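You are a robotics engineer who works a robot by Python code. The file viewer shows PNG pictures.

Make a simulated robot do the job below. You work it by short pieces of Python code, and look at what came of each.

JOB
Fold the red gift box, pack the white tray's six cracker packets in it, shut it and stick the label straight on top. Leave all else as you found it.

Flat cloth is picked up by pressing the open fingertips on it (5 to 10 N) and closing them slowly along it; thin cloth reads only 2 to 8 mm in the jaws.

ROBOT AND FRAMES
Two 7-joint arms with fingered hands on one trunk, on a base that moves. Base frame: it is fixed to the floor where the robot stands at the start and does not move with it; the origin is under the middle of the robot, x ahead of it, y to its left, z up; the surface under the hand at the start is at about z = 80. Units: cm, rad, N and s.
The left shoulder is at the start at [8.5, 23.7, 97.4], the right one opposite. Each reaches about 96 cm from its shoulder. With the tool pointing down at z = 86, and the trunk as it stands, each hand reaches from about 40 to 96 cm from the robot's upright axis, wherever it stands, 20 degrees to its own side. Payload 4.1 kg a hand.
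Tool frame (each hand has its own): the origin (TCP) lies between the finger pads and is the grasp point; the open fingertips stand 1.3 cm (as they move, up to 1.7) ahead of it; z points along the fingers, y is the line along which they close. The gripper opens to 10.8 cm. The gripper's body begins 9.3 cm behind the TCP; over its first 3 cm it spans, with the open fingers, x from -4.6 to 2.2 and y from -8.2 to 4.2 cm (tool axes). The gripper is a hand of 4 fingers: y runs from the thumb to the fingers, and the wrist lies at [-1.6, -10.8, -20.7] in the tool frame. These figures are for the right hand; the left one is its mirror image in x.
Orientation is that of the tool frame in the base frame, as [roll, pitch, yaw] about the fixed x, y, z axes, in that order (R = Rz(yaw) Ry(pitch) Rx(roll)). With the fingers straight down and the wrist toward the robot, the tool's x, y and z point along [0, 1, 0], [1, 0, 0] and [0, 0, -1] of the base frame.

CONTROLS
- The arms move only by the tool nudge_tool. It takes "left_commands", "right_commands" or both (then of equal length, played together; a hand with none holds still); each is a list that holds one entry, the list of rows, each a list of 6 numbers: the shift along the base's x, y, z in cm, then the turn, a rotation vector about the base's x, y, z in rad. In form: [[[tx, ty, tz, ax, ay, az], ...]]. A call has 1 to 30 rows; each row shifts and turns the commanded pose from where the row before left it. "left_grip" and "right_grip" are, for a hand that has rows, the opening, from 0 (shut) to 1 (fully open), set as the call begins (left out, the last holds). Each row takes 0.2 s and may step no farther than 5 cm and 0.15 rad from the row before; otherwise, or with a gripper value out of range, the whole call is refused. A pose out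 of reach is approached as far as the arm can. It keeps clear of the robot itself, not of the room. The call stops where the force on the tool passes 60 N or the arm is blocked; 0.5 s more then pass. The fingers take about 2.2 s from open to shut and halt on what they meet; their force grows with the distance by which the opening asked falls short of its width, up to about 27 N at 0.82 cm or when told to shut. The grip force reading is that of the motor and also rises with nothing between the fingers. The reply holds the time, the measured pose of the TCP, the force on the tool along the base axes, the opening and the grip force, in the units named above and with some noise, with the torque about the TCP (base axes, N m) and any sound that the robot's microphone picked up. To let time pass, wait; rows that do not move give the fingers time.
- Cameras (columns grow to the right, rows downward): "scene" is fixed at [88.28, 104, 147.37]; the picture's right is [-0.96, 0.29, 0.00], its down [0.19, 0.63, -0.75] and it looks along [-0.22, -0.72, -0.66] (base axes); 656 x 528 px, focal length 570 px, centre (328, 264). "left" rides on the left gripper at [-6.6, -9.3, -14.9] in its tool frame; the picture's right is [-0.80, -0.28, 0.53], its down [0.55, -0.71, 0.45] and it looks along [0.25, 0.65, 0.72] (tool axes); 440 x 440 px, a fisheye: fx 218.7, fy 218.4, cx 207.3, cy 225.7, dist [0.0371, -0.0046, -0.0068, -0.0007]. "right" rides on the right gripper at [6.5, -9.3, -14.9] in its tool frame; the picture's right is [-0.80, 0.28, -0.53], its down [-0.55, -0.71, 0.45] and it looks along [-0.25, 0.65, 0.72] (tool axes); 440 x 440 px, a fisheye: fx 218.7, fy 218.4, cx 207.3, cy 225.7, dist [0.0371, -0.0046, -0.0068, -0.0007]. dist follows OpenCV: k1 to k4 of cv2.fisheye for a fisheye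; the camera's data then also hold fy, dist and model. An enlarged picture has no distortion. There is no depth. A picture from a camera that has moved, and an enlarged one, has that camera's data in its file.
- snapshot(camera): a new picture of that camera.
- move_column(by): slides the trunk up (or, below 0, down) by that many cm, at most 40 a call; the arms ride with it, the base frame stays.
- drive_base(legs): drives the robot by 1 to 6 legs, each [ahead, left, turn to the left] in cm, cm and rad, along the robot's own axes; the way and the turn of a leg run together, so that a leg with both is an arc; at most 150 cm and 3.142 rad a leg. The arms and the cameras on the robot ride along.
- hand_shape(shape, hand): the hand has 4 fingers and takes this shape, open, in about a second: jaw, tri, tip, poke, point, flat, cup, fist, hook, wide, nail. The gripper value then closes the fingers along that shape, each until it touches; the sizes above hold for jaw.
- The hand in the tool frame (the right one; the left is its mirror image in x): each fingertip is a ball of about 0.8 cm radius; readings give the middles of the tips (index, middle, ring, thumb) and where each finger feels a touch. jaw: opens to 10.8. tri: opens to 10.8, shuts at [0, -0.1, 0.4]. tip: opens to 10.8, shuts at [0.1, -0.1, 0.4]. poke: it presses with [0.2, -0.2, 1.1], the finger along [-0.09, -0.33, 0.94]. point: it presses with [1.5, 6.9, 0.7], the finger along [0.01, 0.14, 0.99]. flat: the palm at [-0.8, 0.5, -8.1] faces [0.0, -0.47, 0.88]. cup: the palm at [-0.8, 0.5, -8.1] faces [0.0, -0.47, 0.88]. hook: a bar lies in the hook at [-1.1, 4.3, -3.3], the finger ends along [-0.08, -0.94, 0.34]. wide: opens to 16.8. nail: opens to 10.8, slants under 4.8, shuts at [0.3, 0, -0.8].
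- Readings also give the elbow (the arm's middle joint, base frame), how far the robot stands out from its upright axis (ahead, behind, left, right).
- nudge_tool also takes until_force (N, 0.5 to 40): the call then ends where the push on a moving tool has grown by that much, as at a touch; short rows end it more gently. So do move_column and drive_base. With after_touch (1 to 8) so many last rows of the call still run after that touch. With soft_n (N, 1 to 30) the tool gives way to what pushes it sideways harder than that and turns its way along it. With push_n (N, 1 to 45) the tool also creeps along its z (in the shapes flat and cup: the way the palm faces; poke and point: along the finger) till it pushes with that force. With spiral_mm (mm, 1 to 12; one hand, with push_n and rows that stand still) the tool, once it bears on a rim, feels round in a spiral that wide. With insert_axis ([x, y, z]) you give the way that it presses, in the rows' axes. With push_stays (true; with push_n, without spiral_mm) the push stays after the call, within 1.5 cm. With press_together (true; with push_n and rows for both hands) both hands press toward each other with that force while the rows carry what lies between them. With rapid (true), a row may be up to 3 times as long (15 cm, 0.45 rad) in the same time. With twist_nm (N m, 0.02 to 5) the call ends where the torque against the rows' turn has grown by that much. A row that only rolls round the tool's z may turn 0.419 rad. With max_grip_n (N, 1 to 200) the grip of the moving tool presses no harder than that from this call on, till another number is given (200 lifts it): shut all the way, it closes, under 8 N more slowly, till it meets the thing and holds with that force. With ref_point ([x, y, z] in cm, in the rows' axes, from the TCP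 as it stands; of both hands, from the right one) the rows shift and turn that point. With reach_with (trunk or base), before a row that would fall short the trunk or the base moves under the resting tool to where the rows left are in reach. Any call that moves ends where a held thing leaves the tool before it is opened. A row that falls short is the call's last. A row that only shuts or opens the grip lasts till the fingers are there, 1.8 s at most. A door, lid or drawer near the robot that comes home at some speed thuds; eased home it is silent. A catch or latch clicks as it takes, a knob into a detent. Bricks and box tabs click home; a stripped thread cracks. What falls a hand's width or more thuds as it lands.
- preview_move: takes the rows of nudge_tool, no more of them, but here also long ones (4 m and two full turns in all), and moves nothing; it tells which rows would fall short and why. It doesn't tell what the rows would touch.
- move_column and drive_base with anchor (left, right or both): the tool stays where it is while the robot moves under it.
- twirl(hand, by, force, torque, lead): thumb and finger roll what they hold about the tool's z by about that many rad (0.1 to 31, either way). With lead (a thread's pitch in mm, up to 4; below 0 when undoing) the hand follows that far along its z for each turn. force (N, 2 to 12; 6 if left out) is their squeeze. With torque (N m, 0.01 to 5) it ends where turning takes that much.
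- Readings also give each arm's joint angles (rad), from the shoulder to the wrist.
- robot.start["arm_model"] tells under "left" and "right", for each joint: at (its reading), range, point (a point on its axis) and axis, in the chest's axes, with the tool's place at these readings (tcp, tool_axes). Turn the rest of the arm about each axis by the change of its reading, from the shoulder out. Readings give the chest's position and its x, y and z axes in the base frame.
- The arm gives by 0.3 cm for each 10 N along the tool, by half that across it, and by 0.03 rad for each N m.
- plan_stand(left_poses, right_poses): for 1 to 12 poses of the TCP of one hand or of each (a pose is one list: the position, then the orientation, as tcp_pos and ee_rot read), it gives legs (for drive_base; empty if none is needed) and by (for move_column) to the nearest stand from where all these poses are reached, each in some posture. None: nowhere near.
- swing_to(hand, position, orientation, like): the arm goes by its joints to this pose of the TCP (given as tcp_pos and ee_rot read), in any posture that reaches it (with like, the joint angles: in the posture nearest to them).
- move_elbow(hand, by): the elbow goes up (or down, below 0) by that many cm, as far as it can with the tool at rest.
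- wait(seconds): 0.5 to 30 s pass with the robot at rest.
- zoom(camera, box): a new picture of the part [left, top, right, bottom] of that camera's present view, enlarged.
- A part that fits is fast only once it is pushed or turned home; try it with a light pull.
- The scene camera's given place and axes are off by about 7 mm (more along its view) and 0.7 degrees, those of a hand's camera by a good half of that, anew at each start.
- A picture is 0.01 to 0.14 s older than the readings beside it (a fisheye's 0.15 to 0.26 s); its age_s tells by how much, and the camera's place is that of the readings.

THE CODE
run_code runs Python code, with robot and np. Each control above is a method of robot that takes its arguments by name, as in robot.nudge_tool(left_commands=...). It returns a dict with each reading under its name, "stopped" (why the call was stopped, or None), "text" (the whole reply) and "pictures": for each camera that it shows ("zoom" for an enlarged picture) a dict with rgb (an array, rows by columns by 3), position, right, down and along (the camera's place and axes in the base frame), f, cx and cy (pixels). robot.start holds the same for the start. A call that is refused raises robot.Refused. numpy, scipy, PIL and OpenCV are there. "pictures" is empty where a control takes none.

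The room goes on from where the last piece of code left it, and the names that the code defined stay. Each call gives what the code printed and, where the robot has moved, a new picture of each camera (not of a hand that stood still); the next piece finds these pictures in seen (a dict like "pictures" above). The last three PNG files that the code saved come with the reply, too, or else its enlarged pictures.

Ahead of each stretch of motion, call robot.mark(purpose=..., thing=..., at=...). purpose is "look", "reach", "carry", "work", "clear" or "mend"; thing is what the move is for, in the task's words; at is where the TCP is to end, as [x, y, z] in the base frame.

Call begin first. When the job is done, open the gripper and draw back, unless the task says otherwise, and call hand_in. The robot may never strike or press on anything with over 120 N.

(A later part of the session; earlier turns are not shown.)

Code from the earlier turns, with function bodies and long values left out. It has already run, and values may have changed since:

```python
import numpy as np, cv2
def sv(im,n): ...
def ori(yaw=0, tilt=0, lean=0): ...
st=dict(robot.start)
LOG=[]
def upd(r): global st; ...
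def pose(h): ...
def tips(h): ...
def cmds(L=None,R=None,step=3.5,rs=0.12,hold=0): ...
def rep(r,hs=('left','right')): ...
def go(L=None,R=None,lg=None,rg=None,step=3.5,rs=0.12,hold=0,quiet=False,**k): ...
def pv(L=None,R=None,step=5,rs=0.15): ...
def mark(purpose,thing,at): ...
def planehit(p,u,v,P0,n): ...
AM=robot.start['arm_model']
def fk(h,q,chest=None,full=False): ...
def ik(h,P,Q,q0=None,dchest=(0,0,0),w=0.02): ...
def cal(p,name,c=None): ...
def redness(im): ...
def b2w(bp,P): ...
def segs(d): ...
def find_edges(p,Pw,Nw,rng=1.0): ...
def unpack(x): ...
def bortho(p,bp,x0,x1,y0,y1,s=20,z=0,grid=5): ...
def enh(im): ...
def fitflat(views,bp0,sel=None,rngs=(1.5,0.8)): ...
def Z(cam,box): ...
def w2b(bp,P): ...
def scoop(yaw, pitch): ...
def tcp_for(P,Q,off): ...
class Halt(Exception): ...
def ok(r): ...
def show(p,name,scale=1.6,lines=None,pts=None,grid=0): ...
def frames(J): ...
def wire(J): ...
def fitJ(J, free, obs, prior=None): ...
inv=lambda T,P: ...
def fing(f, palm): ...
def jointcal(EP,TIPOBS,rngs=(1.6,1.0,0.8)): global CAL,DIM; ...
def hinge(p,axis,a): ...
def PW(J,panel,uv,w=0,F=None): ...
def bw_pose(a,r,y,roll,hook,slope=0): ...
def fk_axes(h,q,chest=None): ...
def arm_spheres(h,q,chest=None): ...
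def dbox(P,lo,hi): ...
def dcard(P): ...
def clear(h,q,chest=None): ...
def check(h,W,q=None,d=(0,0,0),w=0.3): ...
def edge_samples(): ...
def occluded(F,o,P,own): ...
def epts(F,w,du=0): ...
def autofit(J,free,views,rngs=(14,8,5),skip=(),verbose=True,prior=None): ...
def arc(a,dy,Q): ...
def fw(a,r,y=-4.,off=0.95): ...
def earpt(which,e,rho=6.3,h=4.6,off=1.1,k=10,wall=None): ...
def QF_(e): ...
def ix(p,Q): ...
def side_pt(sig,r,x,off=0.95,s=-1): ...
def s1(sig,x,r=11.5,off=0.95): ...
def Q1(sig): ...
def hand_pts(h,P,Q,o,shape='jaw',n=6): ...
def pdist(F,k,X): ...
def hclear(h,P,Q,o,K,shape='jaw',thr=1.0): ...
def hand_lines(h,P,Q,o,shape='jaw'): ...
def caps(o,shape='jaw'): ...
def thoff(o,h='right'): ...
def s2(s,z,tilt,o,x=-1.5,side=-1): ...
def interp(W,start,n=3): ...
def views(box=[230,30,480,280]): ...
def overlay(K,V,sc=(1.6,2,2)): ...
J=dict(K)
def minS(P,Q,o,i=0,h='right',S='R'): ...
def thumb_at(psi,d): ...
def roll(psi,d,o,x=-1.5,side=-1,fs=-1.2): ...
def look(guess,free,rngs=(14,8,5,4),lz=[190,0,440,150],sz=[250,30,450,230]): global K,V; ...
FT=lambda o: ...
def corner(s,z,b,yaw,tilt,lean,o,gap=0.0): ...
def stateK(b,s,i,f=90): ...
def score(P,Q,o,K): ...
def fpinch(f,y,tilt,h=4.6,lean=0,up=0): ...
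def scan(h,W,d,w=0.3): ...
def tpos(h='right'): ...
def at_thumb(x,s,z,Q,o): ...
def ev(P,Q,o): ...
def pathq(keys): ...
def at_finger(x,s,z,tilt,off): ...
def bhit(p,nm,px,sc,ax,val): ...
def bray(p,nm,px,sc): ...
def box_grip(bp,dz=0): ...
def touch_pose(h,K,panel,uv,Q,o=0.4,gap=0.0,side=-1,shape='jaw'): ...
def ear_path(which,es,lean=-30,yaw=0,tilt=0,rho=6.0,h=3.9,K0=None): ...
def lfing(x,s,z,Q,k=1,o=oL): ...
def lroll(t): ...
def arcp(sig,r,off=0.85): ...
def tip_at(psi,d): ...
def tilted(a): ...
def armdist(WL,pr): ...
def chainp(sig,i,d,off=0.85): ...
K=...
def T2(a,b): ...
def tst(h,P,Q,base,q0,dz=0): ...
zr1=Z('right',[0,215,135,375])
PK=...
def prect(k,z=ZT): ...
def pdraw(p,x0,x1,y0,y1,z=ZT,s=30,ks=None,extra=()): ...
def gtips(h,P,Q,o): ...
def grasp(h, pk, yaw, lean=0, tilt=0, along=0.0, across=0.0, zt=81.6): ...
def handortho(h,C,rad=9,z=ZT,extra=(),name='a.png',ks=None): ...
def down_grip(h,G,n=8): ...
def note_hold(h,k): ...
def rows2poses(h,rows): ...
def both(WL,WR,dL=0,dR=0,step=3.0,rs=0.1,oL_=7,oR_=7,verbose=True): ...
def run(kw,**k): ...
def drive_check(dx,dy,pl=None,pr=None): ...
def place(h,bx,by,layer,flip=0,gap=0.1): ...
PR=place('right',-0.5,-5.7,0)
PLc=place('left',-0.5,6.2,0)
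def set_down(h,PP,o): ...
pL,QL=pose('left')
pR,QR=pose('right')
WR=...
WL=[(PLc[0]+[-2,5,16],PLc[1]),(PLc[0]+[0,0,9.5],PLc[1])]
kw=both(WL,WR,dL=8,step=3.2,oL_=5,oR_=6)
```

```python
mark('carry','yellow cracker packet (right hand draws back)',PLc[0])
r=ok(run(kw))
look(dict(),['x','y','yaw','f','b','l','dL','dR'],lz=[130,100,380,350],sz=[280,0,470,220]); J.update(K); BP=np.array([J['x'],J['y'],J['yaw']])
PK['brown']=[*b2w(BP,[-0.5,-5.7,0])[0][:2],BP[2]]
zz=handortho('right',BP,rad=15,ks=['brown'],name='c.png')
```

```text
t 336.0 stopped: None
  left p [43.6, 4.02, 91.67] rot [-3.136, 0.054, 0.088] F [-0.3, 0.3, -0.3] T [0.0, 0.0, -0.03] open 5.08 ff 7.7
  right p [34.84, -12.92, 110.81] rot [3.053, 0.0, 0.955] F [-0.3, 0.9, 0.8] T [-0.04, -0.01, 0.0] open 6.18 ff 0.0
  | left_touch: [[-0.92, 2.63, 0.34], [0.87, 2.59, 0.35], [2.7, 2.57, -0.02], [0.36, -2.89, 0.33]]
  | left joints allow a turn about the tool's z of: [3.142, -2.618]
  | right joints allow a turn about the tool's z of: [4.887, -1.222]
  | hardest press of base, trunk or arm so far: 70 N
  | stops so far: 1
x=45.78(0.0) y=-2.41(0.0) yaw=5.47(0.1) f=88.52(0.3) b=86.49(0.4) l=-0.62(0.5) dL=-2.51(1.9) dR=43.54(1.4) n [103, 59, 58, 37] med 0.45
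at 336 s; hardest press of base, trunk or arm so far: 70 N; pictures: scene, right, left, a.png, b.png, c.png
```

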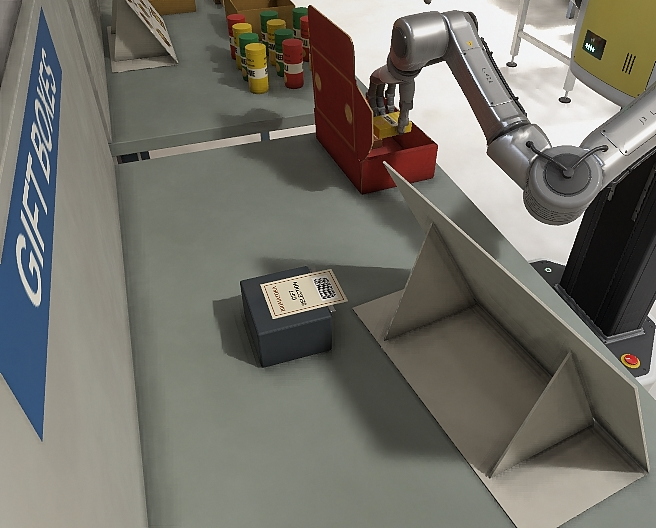

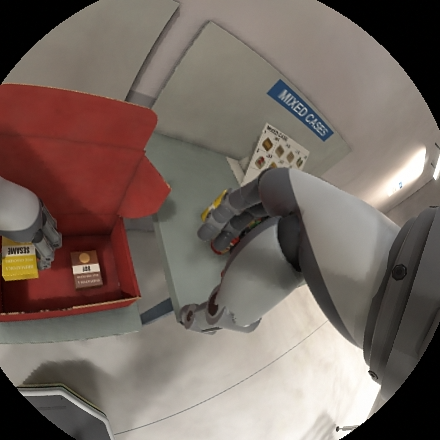

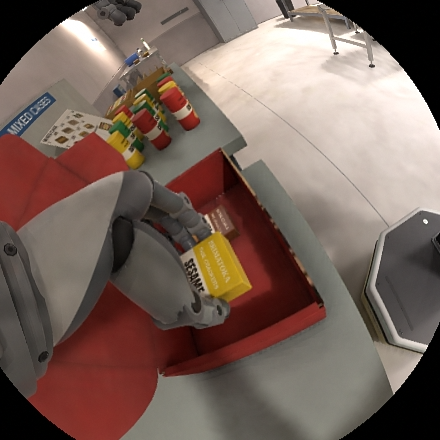

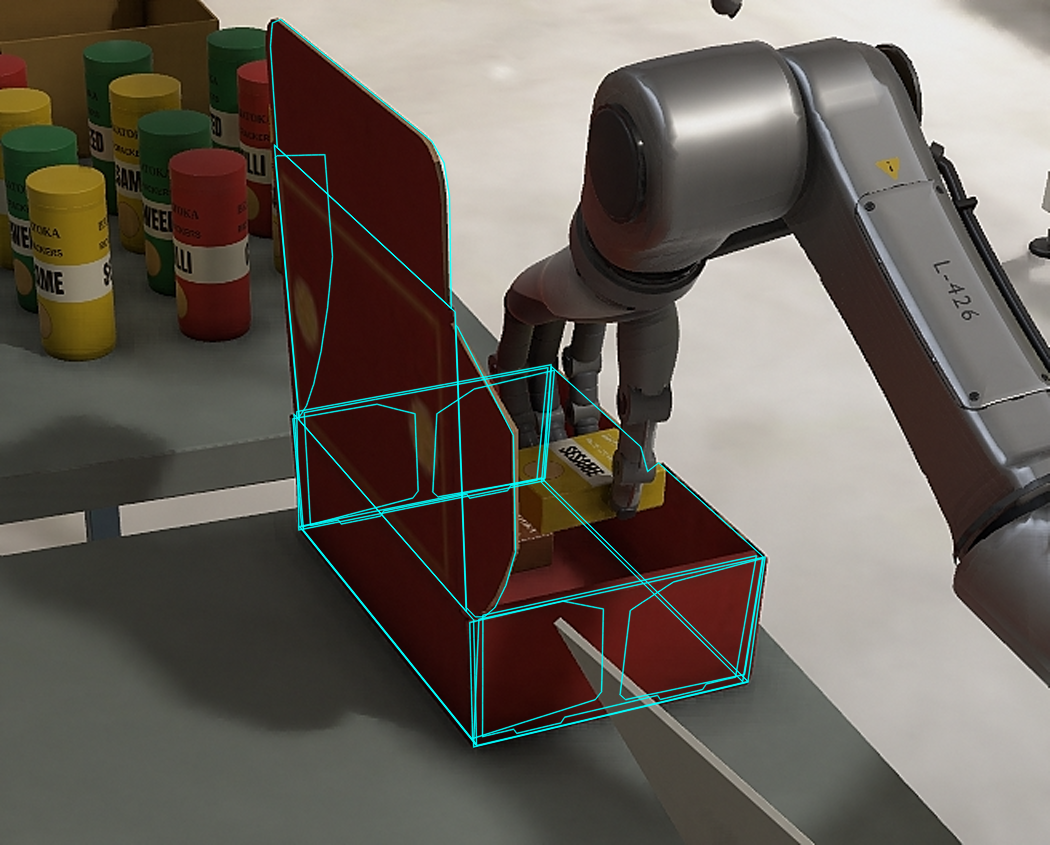

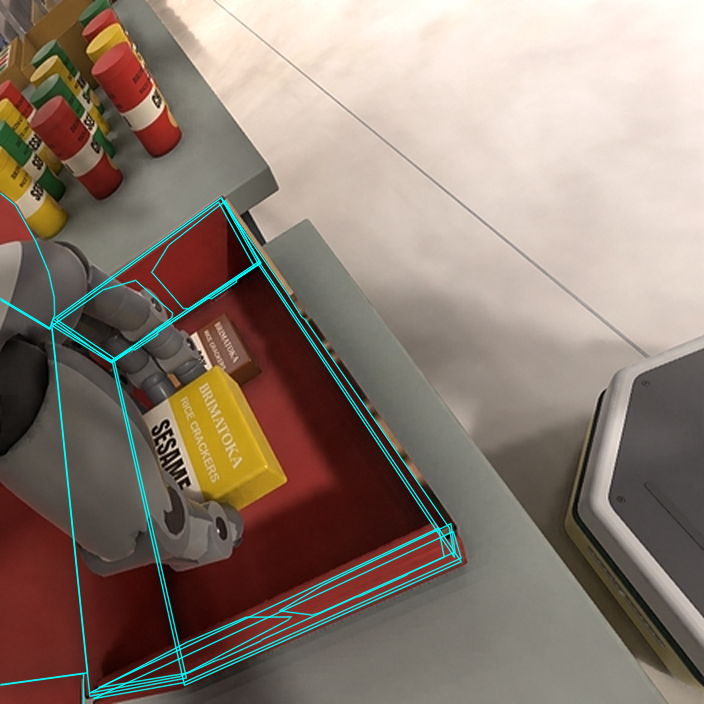

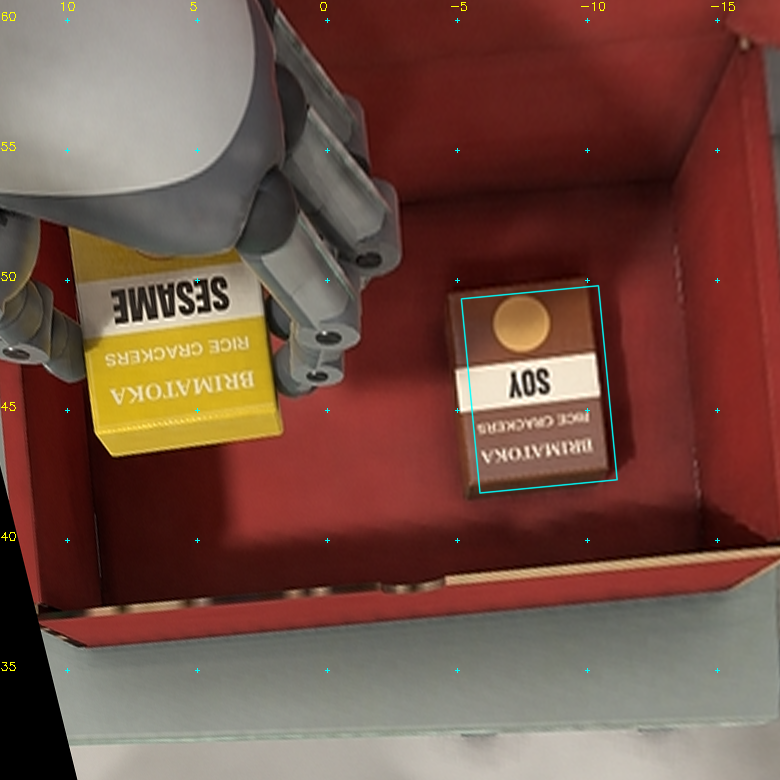

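```python
PK['brown']=[46.0,-7.55,5.3]; print(w2b(BP,[46.0,-7.55,82]))
PLc=place('left',-0.35,6.3,0); print(PLc[0],hclear('left',*PLc,5.9,J))
mark('carry','yellow cracker packet',PLc[0])
r=ok(go(L=[(PLc[0]+[0,0,7.5],PLc[1]),(PLc[0]+[0,0,0.8],PLc[1])],step=2.2))
r=set_down('left',PLc,5.95)
```

```text
[[-0.27 -5.14  1.7 ]]
[43.91  3.48 82.11] {'floor': ('mi3', 0.5), 'sL': ('th0', 1.0), 'iL': ('th0', 0.4), 'table': ('mi3', 0.7)}
t 338.2 stopped: None
  left p [44.19, 3.67, 82.81] rot [-3.139, 0.058, 0.095] F [0.7, 0.3, -1.0] T [0.02, -0.05, -0.01] open 5.07 ff 7.9
  | left_touch: [[-0.9, 2.71, 0.32], [0.88, 2.61, 0.35], [2.76, 2.46, 0.0], [0.26, -2.92, 0.29]]
  | left joints allow a turn about the tool's z of: [2.967, -1.571]
  | hardest press of base, trunk or arm so far: 70 N
  | stops so far: 1
t 339.6 stopped: stopped in row 3 (left hand): the force on the tool changed by as much as was asked; the commanded pose now lies on the row's line, as far along as the tool got
  left p [43.87, 3.37, 82.01] rot [3.139, 0.049, 0.094] F [-0.5, 0.1, 1.0] T [-0.02, -0.02, 0.0] open 5.11 ff 8.0
  | left_touch: [[-0.92, 2.72, 0.29], [0.85, 2.61, 0.4], [2.74, 2.51, 0.0], [0.3, -2.87, 0.31]]
  | left joints allow a turn about the tool's z of: [2.967, -1.571]
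  | hardest press of base, trunk or arm so far: 70 N
  | stops so far: 1
  | stopped in row 3 (left hand): the force on the tool changed by as much as was asked; the commanded pose now lies on the row's line, as far along as the tool got
t 340.9 stopped: None
  left p [43.87, 3.38, 81.99] rot [3.139, 0.05, 0.095] F [0.5, -0.2, -0.7] T [0.03, 0.03, -0.01] open 5.86 ff 0.0
  | left_mean force: [0.03, -0.13, 0.15]
  | right_mean force: [-0.1, -0.06, -0.27]
  | left joints allow a turn about the tool's z of: [2.967, -1.571]
  | hardest press of base, trunk or arm so far: 70 N
  | stops so far: 1
at 341 s; hardest press of base, trunk or arm so far: 70 N; pictures: scene, left
```

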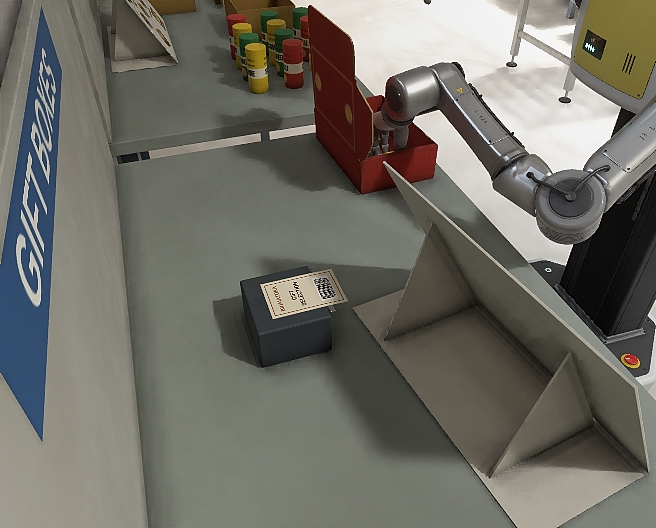

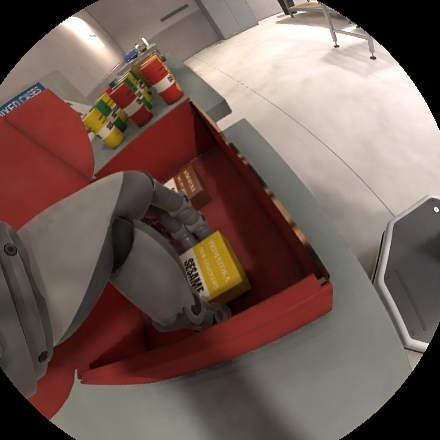

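```python
print(st['left_joint angles'],st['left_elbow'],st['right_joint angles'],st['right_elbow'],st['chest position'],st['robot x, y, heading'])
def sim(h,W,d,q=None,w=0.3,verbose=True):
    q=np.array(st[h+'_joint angles']) if q is None else q
    ch=(np.array(st['chest position'])+np.array(d),np.array(st['chest axes']).T); lo,hi=np.array(AM[h]['range']).T; out=[]
    for P,Q in W:
        q,e,pts=ik(h,np.array(P,float),Q,q0=q,dchest=d,w=w); c=clear(h,q,ch); out.append([-e,c['card'],c['table'],np.minimum(q-lo,hi-q).min()])
    if verbose: print(h,'-err,card,table,jl',np.array(out).min(0).round(2),'q',q.round(2),'elb',pts[3].round(0))
    return q
pL,QL=pose('left')
for yawT,tT in ((-45,5),(-30,5),(-10,5)):
  for TL in ([37,17,107],[38,25,107],[38,32,107]):
    W0=interp([(pL+[0,0,10],QL),(np.array(TL,float),ori(yawT,tT,0))],pose('left'),5); print(yawT,TL,end=' '); q=sim('left',W0,(0,0,0))
for by in (100,110):
    d=np.array([7.4,by-12.9,0]); T=(np.array([38,25,107.]),ori(-40,5,0)); q=sim('left',interp([(pL+[0,0,10],QL),T],pose('left'),5),(0,0,0),verbose=False)
    for k in ('green','purple'):
        G=grasp('left',PK[k],PK[k][2],lean=-3,tilt=0); print(by,k,end=' ')
        sim('left',interp([(G[0]+[0,0,8],G[1]),G],(T[0]+d,T[1]),6),d,q)
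    G=grasp('right',PK['orange'],26.6,lean=7); print(by,'orange',end=' '); T=pose('right')
    sim('right',interp([(G[0]+[-8,3,20],ori(10,3,5)),(G[0]+[0,0,8],G[1]),G],(T[0]+d,T[1]),6),d)
    G=grasp('right',PK['blue'],-87.8,lean=7); print(by,'blue',end=' ')
    sim('right',interp([(G[0]+[-8,0,20],ori(-80,3,5)),(G[0]+[0,0,8],G[1]),G],(T[0]+d,T[1]),6),d)
```

```text
[0.866, 0.353, -0.888, 1.845, 1.101, -1.302, -0.119] [28.91, 43.11, 93.36] [2.492, 1.36, -2.08, 2.334, -1.656, 1.447, -1.23] [12.17, -35.71, 143.07] [-9.72, 12.92, 114.89] [-10.39, 12.88, 0.0]
-45 [37, 17, 107] left -err,card,table,jl [-1.52 12.4   6.7   0.05] q [ 1.    0.49 -0.41  2.46  1.13 -1.96  0.8 ] elb [ 32.  48. 100.]
-45 [38, 25, 107] left -err,card,table,jl [-1.8  12.4   6.7   0.05] q [ 0.87  0.61 -0.18  2.46  1.28 -1.96  0.64] elb [29. 53. 99.]
-45 [38, 32, 107] left -err,card,table,jl [-1.49 12.4   6.7   0.05] q [ 0.75  0.7   0.03  2.46  1.4  -1.96  0.5 ] elb [25. 58. 98.]
-30 [37, 17, 107] left -err,card,table,jl [-2.48 12.4   6.7   0.05] q [ 1.12  0.59 -0.59  2.46  1.09 -1.96  1.13] elb [ 33.  50. 106.]
-30 [38, 25, 107] left -err,card,table,jl [-3.14 12.4   6.7   0.05] q [ 0.96  0.7  -0.34  2.46  1.21 -1.96  0.92] elb [ 30.  55. 103.]
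-30 [38, 32, 107] left -err,card,table,jl [-3.11 12.4   6.7   0.05] q [ 0.81  0.78 -0.1   2.46  1.31 -1.96  0.75] elb [ 25.  60. 101.]
-10 [37, 17, 107] left -err,card,table,jl [-2.84 12.4   6.7   0.05] q [ 1.38  0.71 -0.89  2.46  1.14 -1.96  1.64] elb [ 35.  50. 116.]
-10 [38, 25, 107] left -err,card,table,jl [-4.12 12.4   6.7   0.05] q [ 1.17  0.85 -0.63  2.46  1.2  -1.96  1.39] elb [ 31.  57. 111.]
-10 [38, 32, 107] left -err,card,table,jl [-4.59 12.4   6.6   0.05] q [ 0.96  0.94 -0.36  2.46  1.26 -1.96  1.16] elb [ 26.  62. 107.]
100 green left -err,card,table,jl [-1.07 10.9   7.1   0.05] q [ 0.74  0.34 -0.88  1.86  0.26 -1.63  1.12] elb [ 33. 131.  89.]
100 purple left -err,card,table,jl [-0.    0.5   8.    0.06] q [ 1.02  0.09 -0.95  1.3   0.31 -1.45  1.21] elb [ 39. 119.  96.]
100 orange right -err,card,table,jl [-2.07 -5.4   8.6   0.05] q [ 1.34  0.57 -1.44  0.85 -1.57  0.64 -2.95] elb [ 43.  67. 111.]
100 blue right -err,card,table,jl [-6.59  4.8   8.5   0.05] q [ 1.57 -0.07 -2.52  0.08 -0.98  1.3  -1.08] elb [ 41.  91. 110.]
110 green left -err,card,table,jl [-0.84 10.9   8.5   0.05] q [ 0.88  0.17 -1.    1.67  0.25 -1.62  1.25] elb [ 36. 133.  92.]
110 purple left -err,card,table,jl [-0.    1.1   8.5   0.07] q [ 1.18 -0.12 -1.03  0.95  0.36 -1.33  1.29] elb [ 38. 120. 100.]
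110 orange right -err,card,table,jl [-3.44 -5.4   8.7   0.05] q [ 1.31  0.75 -1.47  0.97 -1.57  0.59 -2.95] elb [ 41.  71. 112.]
110 blue right -err,card,table,jl [-4.05  8.7   8.5   0.05] q [ 1.54  0.03 -2.52  0.08 -1.    1.32 -1.18] elb [ 43.  97. 110.]
at 341 s; hardest press of base, trunk or arm so far: 70 N; pictures: none, as the robot has not moved
```

```python
TLp=(np.array([37,19,106.]),ori(-75,0,-3))
qT=sim('left',interp([(pL+[0,0,10],QL),TLp],pose('left'),5),(0,0,0))
for bx,by in ((-3,100),(0,100),(0,106),(-3,106)):
    d=np.array([bx+10.39,by-12.9,0]); print('base',bx,by)
    for ti,le in ((5,-8),(12,-12)):
        G=grasp('left',PK['orange'],26.6,lean=le,tilt=ti); print(' orange',ti,le,end=' ')
        sim('left',interp([(np.array([66,104,100.]),ori(-35,5,-5)),(G[0]+[-1,2,9],G[1]),G],(TLp[0]+d,TLp[1]),6),d,qT)
    for ti,le in ((0,0),(5,-5)):
        G=grasp('right',PK['green'],-2.4,lean=le,tilt=ti); print(' green',ti,le,end=' '); T=pose('right')
        sim('right',interp([(np.array([54,99,104.]),ori(-20,3,0)),(G[0]+[0,0,8],G[1]),G],(T[0]+d,T[1]),6),d)
for bx,by in ((-2,118),(0,118),(0,124)):
    d=np.array([bx+10.39,by-12.9,0]); print('base',bx,by)
    for ti,le in ((5,-12),(10,-15)):
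        G=grasp('left',PK['purple'],1.9,lean=le,tilt=ti); print(' purple',ti,le,end=' ')
        sim('left',interp([(np.array([62,108,100.]),ori(-35,5,-5)),(G[0]+[-1,2,9],G[1]),G],(TLp[0]+d,TLp[1]),6),d,qT)
    for le in (12,16):
        G=grasp('right',PK['blue'],-87.8,lean=le); print(' blue',le,end=' '); T=pose('right')
        sim('right',interp([(G[0]+[-12,0,20],ori(-80,3,5)),(G[0]+[0,0,8],G[1]),G],(T[0]+d,T[1]),6),d)
```

```text
left -err,card,table,jl [-0.   12.4   6.7   0.16] q [ 1.01  0.74 -0.42  2.35  1.57 -1.61  0.32] elb [ 30.  56. 105.]
base -3 100
 orange 5 -8 left -err,card,table,jl [-0.    4.7   8.4   0.23] q [ 1.22 -0.07 -0.96  0.65  0.26 -1.23  1.53] elb [ 40. 111. 102.]
 orange 12 -12 left -err,card,table,jl [-0.    4.5   7.7   0.23] q [ 1.12 -0.03 -0.95  0.8   0.05 -1.22  1.63] elb [ 39. 113.  99.]
 green 0 0 right -err,card,table,jl [-0.    6.4   8.5   0.24] q [ 1.83  0.41 -2.    1.54 -2.02  0.91 -1.3 ] elb [ 44.  78. 126.]
 green 5 -5 right -err,card,table,jl [-0.    7.8   8.5   0.24] q [ 1.87  0.33 -2.04  1.55 -2.07  1.   -1.21] elb [ 44.  81. 126.]
base 0 100
 orange 5 -8 left -err,card,table,jl [-0.    4.8   8.4   0.21] q [ 1.14 -0.01 -0.96  0.9   0.2  -1.37  1.57] elb [ 42. 114.  99.]
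 orange 12 -12 left -err,card,table,jl [-0.    4.5   6.9   0.21] q [ 1.05  0.01 -0.96  0.99  0.02 -1.34  1.64] elb [ 41. 116.  96.]
 green 0 0 right -err,card,table,jl [-0.    6.6   8.5   0.23] q [ 1.85  0.4  -2.01  1.64 -2.06  0.95 -1.19] elb [ 47.  79. 127.]
 green 5 -5 right -err,card,table,jl [-0.    7.5   8.5   0.23] q [ 1.89  0.32 -2.04  1.65 -2.1   1.05 -1.12] elb [ 46.  82. 127.]
base 0 106
 orange 5 -8 left -err,card,table,jl [-0.    4.9   8.4   0.22] q [ 1.27 -0.18 -1.02  0.58  0.29 -1.25  1.61] elb [ 41. 113. 103.]
 orange 12 -12 left -err,card,table,jl [-0.    4.8   7.6   0.22] q [ 1.17 -0.13 -1.03  0.75  0.08 -1.27  1.71] elb [ 41. 115.  99.]
 green 0 0 right -err,card,table,jl [-0.    6.8   8.5   0.22] q [ 1.83  0.55 -2.02  1.75 -2.14  0.94 -1.19] elb [ 46.  79. 127.]
 green 5 -5 right -err,card,table,jl [-0.    8.1   8.5   0.22] q [ 1.86  0.46 -2.06  1.77 -2.2   1.05 -1.11] elb [ 46.  82. 128.]
base -3 106
 orange 5 -8 left -err,card,table,jl [-0.43  4.8   8.4   0.17] q [ 1.53 -0.22 -2.01  0.36  1.34 -0.95  1.72] elb [ 38. 110. 108.]
 orange 12 -12 left -err,card,table,jl [-0.    4.7   7.7   0.18] q [ 1.28 -0.22 -1.04  0.43  0.16 -1.08  1.69] elb [ 37. 111. 103.]
 green 0 0 right -err,card,table,jl [-0.    6.8   8.5   0.23] q [ 1.81  0.54 -2.02  1.65 -2.1   0.89 -1.29] elb [ 44.  79. 127.]
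 green 5 -5 right -err,card,table,jl [-0.    8.1   8.5   0.23] q [ 1.84  0.47 -2.05  1.67 -2.17  1.   -1.2 ] elb [ 44.  82. 127.]
base -2 118
 purple 5 -12 left -err,card,table,jl [-0.    4.8   8.2   0.16] q [ 1.2  -0.24 -1.07  0.82  0.28 -1.14  1.46] elb [ 37. 123. 100.]
 purple 10 -15 left -err,card,table,jl [-0.    5.    8.1   0.19] q [ 1.13 -0.21 -1.08  0.91  0.14 -1.11  1.53] elb [ 37. 125.  98.]
 blue 12 right -err,card,table,jl [-0.84 12.3   8.2   0.05] q [ 1.51  0.11 -2.52  0.08 -1.03  1.32 -1.2 ] elb [ 45. 102. 110.]
 blue 16 right -err,card,table,jl [-0.01 12.3   8.    0.05] q [ 1.49  0.12 -2.09  0.08 -1.49  1.32 -1.14] elb [ 44. 103. 110.]
base 0 118
 purple 5 -12 left -err,card,table,jl [-0.    4.8   8.2   0.19] q [ 1.16 -0.21 -1.09  0.93  0.26 -1.22  1.49] elb [ 39. 125.  99.]
 purple 10 -15 left -err,card,table,jl [-0.   5.   8.1  0.2] q [ 1.1  -0.19 -1.11  1.01  0.12 -1.18  1.55] elb [ 39. 126.  97.]
 blue 12 right -err,card,table,jl [-0.   12.    8.2   0.23] q [ 1.54  0.19 -2.1   0.26 -1.47  1.36 -1.09] elb [ 47. 101. 112.]
 blue 16 right -err,card,table,jl [-0.   11.    8.    0.32] q [ 1.58  0.25 -2.11  0.45 -1.51  1.3  -0.93] elb [ 48.  99. 114.]
base 0 124
 purple 5 -12 left -err,card,table,jl [-0.03  4.8   8.2   0.05] q [ 1.46 -0.35 -1.51  0.59  0.74 -0.98  1.67] elb [ 38. 124. 106.]
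 purple 10 -15 left -err,card,table,jl [-0.    5.    8.1   0.05] q [ 1.27 -0.35 -1.21  0.66  0.26 -1.03  1.64] elb [ 37. 125. 102.]
 blue 12 right -err,card,table,jl [-0.   13.2   8.2   0.31] q [ 1.56  0.34 -2.1   0.45 -1.5   1.3  -1.05] elb [ 48. 101. 115.]
 blue 16 right -err,card,table,jl [-0.   12.6   8.    0.31] q [ 1.58  0.38 -2.11  0.58 -1.55  1.25 -0.91] elb [ 48. 100. 116.]
at 341 s; hardest press of base, trunk or arm so far: 70 N; pictures: none, as the robot has not moved
```

```python
WL=[(pL+[0,0,10],QL),TLp]
print(drive_check(8.4,86,TLp)); pv(L=WL)
mark('clear','yellow cracker packet',TLp[0])
r=ok(go(L=WL,step=3.2))
zz=handortho('right',BP,rad=15,ks=['brown'],name='c.png')
mark('reach','green and orange cracker packets',[43,73,111])
r=upd(robot.drive_base(legs=[[8.4,86,0]])); LOG.append(r); rep(r); print(r['robot x, y, heading'])
zl2=Z('left',[130,190,290,400]); sv(pdraw(cal(zl2,'left'),50,88,85,111,s=24,ks=['blue','orange','purple','green']),'a.png')
```

```text
[2.3, 7.8]
every row is in reach
left fingertips at the last pose, as now bent (base frame): [[37.0, 15.2, 105.6], [38.8, 15.7, 105.5], [40.5, 16.0, 105.8], [36.3, 22.7, 105.6]]
t 344.4 stopped: None
  left p [36.99, 18.98, 106.0] rot [-3.14, 0.055, 0.263] F [0.3, 0.3, -1.0] T [-0.02, -0.01, 0.01] open 5.88 ff 0.0
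  | left joints allow a turn about the tool's z of: [3.491, -0.698]
  | hardest press of base, trunk or arm so far: 70 N
  | stops so far: 1
t 349.4 stopped: None
  left p [45.27, 105.61, 105.96] rot [-3.14, 0.055, 0.263] F [-0.1, -0.9, -0.2] T [0.01, 0.0, 0.0] open 5.88 ff 0.1
  right p [43.26, 73.68, 110.88] rot [3.053, 0.0, 0.957] F [0.6, -0.1, -0.6] T [0.02, 0.01, 0.01] open 6.18 ff 0.0
  | hardest press of base, trunk or arm so far: 70 N
  | stops so far: 1
[-1.78, 99.4, 0.004]
at 349 s; hardest press of base, trunk or arm so far: 70 N; pictures: scene, right, left, c.png, a.png
```

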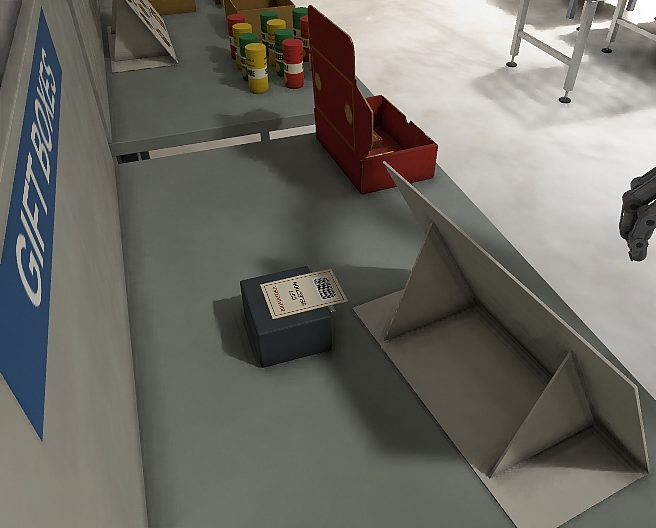

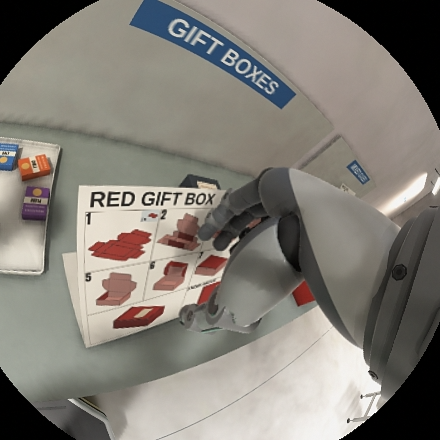

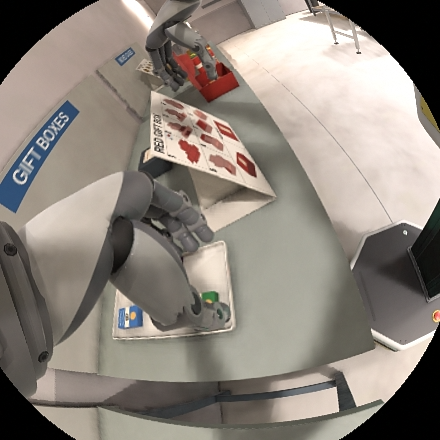

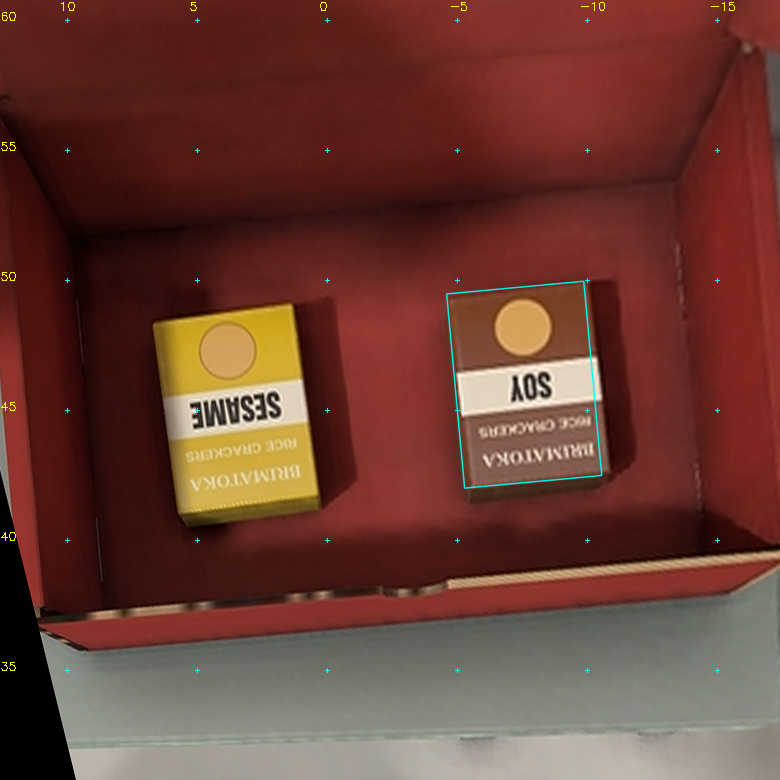

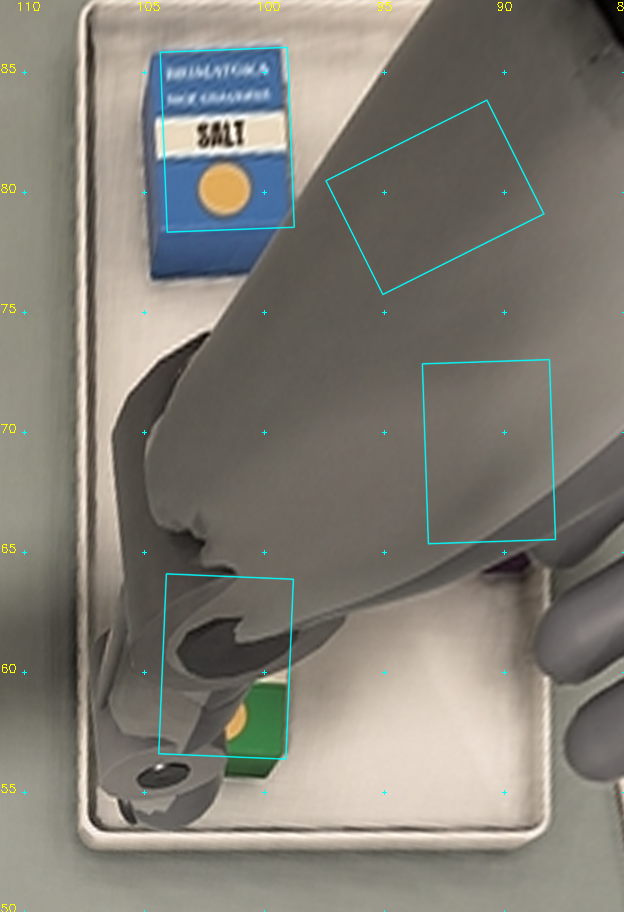

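```python
GL=grasp('left',PK['orange'],26.6,lean=-8,tilt=4,zt=81.7)
WL=[(np.array([56,106,103.]),ori(-52,3,-4)),(np.array([68,103,98.]),ori(-15,5,-6)),(GL[0]+[-1.5,2,9],ori(20,4,-8)),(GL[0]+[0,0,3.5],GL[1])]
kw=both(WL,[pose('right')],step=3.2,rs=0.11); r=robot.preview_move(left_commands=kw['left_commands']); print(r['text'])
print(gtips('left',*GL,7.0).round(2))
sv(pdraw(cal(zr1,'right'),50,88,85,111,s=24,extra=list(gtips('left',*GL,7.0))),'a.png')
```

```text
17 rows; min armdist,cardL,cardR,tableL,tableR,tubes,-err [ 16.7   5.4   7.7  12.   37.4 103.6  -0. ] [15 14  0 16  0  0 16]
every row is in reach
left fingertips at the last pose, as now bent (base frame): [[83.8, 93.0, 85.7], [83.0, 94.7, 85.5], [82.3, 96.3, 85.7], [76.5, 90.8, 85.1]]
[[84.39 93.3  82.14]
 [83.55 94.99 81.92]
 [82.72 96.63 82.07]
 [76.1  90.61 81.35]]
at 349 s; hardest press of base, trunk or arm so far: 70 N; pictures: scene, a.png
```

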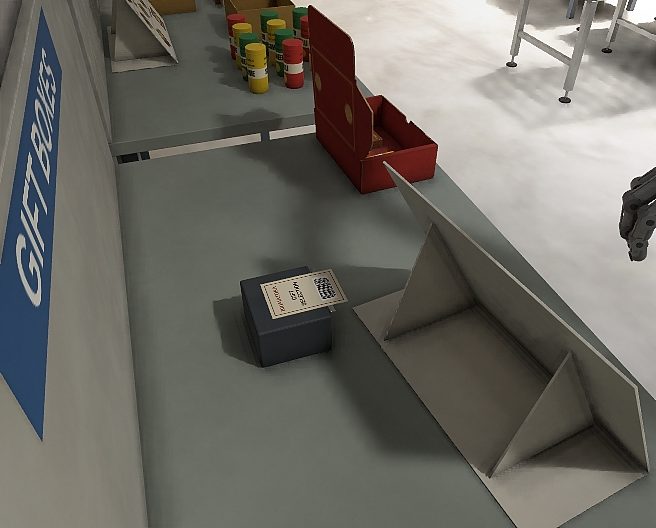

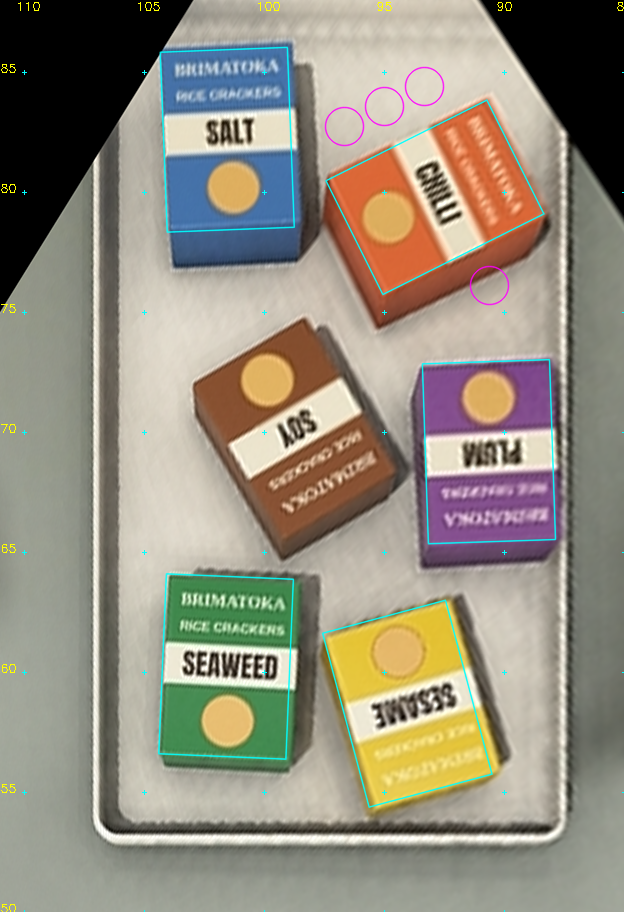

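```python
GL=grasp('left',PK['orange'],26.6,lean=-8,tilt=1.5,zt=81.65)
WL=[(np.array([56,106,103.]),ori(-52,3,-4)),(np.array([68,103,98.]),ori(-15,5,-6)),(GL[0]+[-1.5,2,9],ori(20,3,-8)),(GL[0]+[0,0,3.5],GL[1])]
r=pv(L=WL+[GL]); assert 'every row' in r['text']
mark('reach','orange cracker packet',GL[0])
r=ok(go(L=WL,lg=7.0/10.8,step=3.2,rs=0.11,hold=1)); print(r['left_elbow'],clear('left',np.array(r['left_joint angles'])))
zz=handortho('left',PK['orange'],rad=10,extra=gtips('left',*GL,7),ks=['orange','blue','purple'])
```

```text
every row is in reach
left fingertips at the last pose, as now bent (base frame): [[83.8, 93.0, 82.0], [83.0, 94.7, 81.7], [82.3, 96.3, 81.9], [76.5, 90.8, 81.7]]
t 353.5 stopped: None
  left p [80.04, 92.14, 85.68] rot [3.116, 0.134, 2.028] F [0.0, 0.2, 0.9] T [-0.02, -0.01, -0.03] open 6.85 ff 0.0
  | left joints allow a turn about the tool's z of: [1.571, -0.349]
  | hardest press of base, trunk or arm so far: 70 N
  | stops so far: 1
[41.09, 112.48, 102.17] {'tubes': 127.0, 'table': 12.1, 'card': 6.5}
at 353 s; hardest press of base, trunk or arm so far: 70 N; pictures: scene, left, a.png
```

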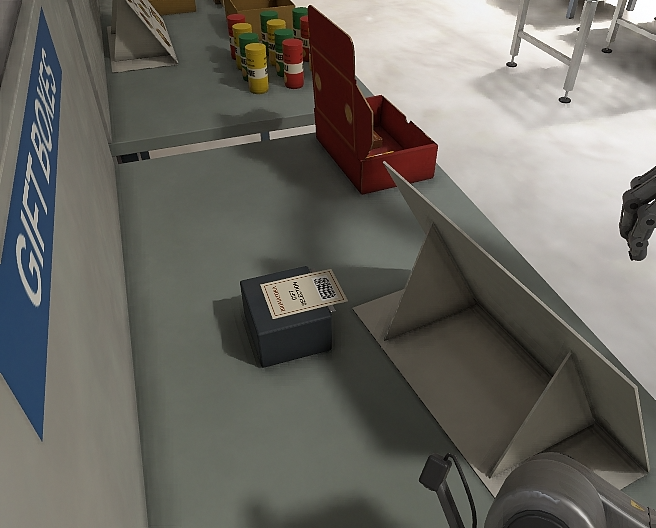

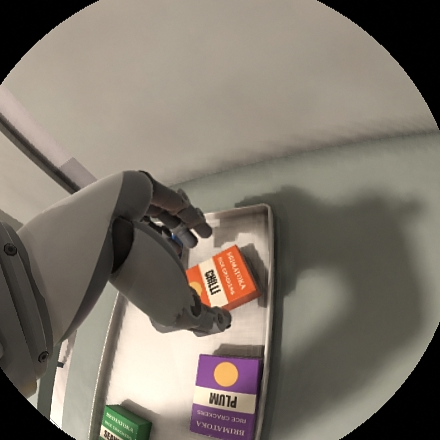

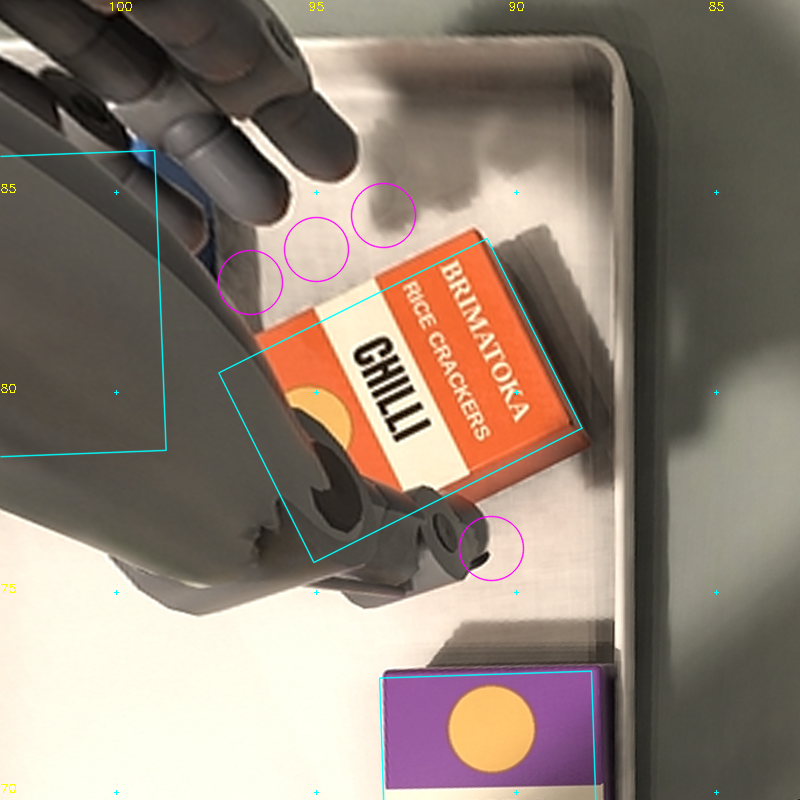

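```python
PK['orange']=[79.9,93.0,-63.4]
GL=grasp('left',PK['orange'],26.6,lean=-8,tilt=1.5,zt=81.65)
r=down_grip('left',GL); note_hold('left','orange')
pL,QL=pose('left')
GR=grasp('right',PK['green'],-2.4,lean=2,tilt=1,zt=81.7)
TLp=(np.array([43,124,108.]),ori(-75,0,-8))
WL=[(pL+[0,0.5,7],QL),(np.array([70,104,99.]),ori(-10,3,-8)),(np.array([56,116,105.]),ori(-50,1,-8)),TLp]
WR=[(np.array([47,87,112.]),ori(-22,4,0)),(np.array([56,99,102.]),ori(-8,2,1)),(GR[0]+[0,0,8],GR[1]),(GR[0]+[0,0,3.5],GR[1])]
kw=both(WL,WR,dR=13,step=3.3,rs=0.11,oL_=5.3,oR_=9); print(robot.preview_move(**kw)['text'])
print(gtips('right',*GR,8.8).round(2))
```

```text
t 355.9 stopped: None
  left p [80.37, 92.33, 82.21] rot [3.118, 0.142, 2.037] F [0.0, -0.8, 0.0] T [0.01, -0.01, 0.04] open 6.85 ff 0.0
  | left joints allow a turn about the tool's z of: [1.571, -0.175]
  | hardest press of base, trunk or arm so far: 70 N
  | stops so far: 1
t 357.6 stopped: None
  left p [80.37, 92.33, 82.21] rot [3.118, 0.142, 2.037] F [0.4, -0.1, -0.4] T [0.03, 0.0, -0.02] open 5.12 ff 8.0
  | left_mean force: [0.09, 0.13, 0.09]
  | left_touch: [[-0.84, 2.72, 0.37], [1.06, 2.63, 0.48], [2.75, 2.78, 0.0], [0.3, -2.78, 0.29]]
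  | right_mean force: [-0.03, 0.02, -0.07]
  | left joints allow a turn about the tool's z of: [1.571, -0.175]
  | hardest press of base, trunk or arm so far: 70 N
  | stops so far: 1
[[83.67 93.06 81.99]
 [82.88 94.67 81.82]
 [82.16 96.17 81.85]
 [77.34 91.   81.83]]
[ 0.91 -0.13  0.63]
29 rows; min armdist,cardL,cardR,tableL,tableR,tubes,-err [  8.1   6.    3.1  11.6  12.1 103.5  -0. ] [25  2 18  0 28  0  2]
every row is in reach
left fingertips at the last pose, as now bent (base frame): [[42.8, 120.7, 107.7], [44.6, 121.2, 107.4], [46.2, 121.6, 107.5], [42.2, 127.5, 107.6]]
right fingertips at the last pose, as now bent (base frame): [[64.2, 103.1, 85.4], [64.1, 101.2, 85.4], [64.1, 99.5, 85.7], [56.4, 102.2, 85.3]]
[[ 65.52 103.08  81.75]
 [ 65.44 101.18  81.73]
 [ 65.36  99.37  82.07]
 [ 55.02 102.06  81.52]]
at 358 s; hardest press of base, trunk or arm so far: 70 N; pictures: scene, left
```

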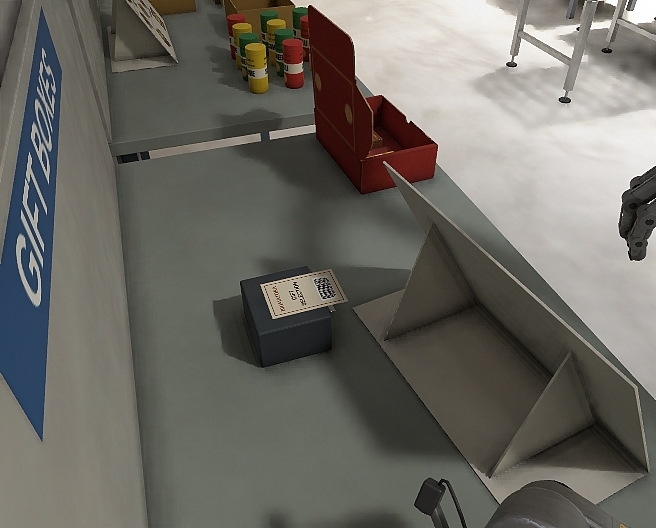

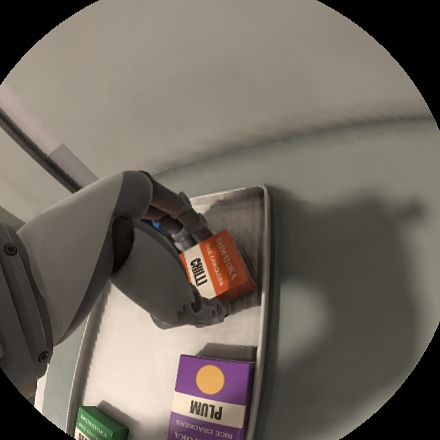

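```python
GR=grasp('right',PK['green'],-2.4,lean=3,tilt=1,zt=81.7,across=0.15)
WR=[(np.array([45,89,111.]),ori(-22,4,0)),(np.array([55,100,101.]),ori(-8,2,1)),(GR[0]+[0,0,8],GR[1]),(GR[0]+[0,0,3.5],GR[1])]
kw=both(WL,WR,dR=13,step=3.4,rs=0.115,oL_=5.3,oR_=9)
mark('carry','orange cracker packet (right hand reaches for the green one)',TLp[0])
r=ok(run(kw,right_grip=8.8/10.8)); print(r['right_elbow'],clear('right',np.array(r['right_joint angles'])))
zz=handortho('right',PK['green'],rad=10,extra=gtips('right',*GR,8.8),ks=['green','purple'])
```

```text
28 rows; min armdist,cardL,cardR,tableL,tableR,tubes,-err [  7.8   6.1   4.1  11.7  12.1 103.5  -0. ] [23  2 15  0 27  0  2]
t 364.5 stopped: None
  left p [42.85, 124.08, 107.92] rot [3.138, 0.137, 0.255] F [-0.1, -0.3, 0.1] T [-0.01, 0.0, -0.03] open 4.95 ff 8.7
  right p [60.4, 102.45, 85.7] rot [3.123, -0.054, 1.527] F [-0.4, -0.7, 0.9] T [0.02, -0.01, -0.03] open 8.9 ff 0.0
  | left_touch: [[-0.89, 2.72, 0.35], [0.85, 2.68, 0.49], [2.75, 2.69, 0.04], [0.25, -2.77, 0.33]]
  | left joints allow a turn about the tool's z of: [2.967, -0.698]
  | right joints allow a turn about the tool's z of: [5.585, -2.793]
  | hardest press of base, trunk or arm so far: 70 N
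  | stops so far: 1
[43.84, 76.49, 129.29] {'tubes': 120.0, 'table': 12.3, 'card': 8.5}
at 364 s; hardest press of base, trunk or arm so far: 70 N; pictures: scene, right, left, a.png
```

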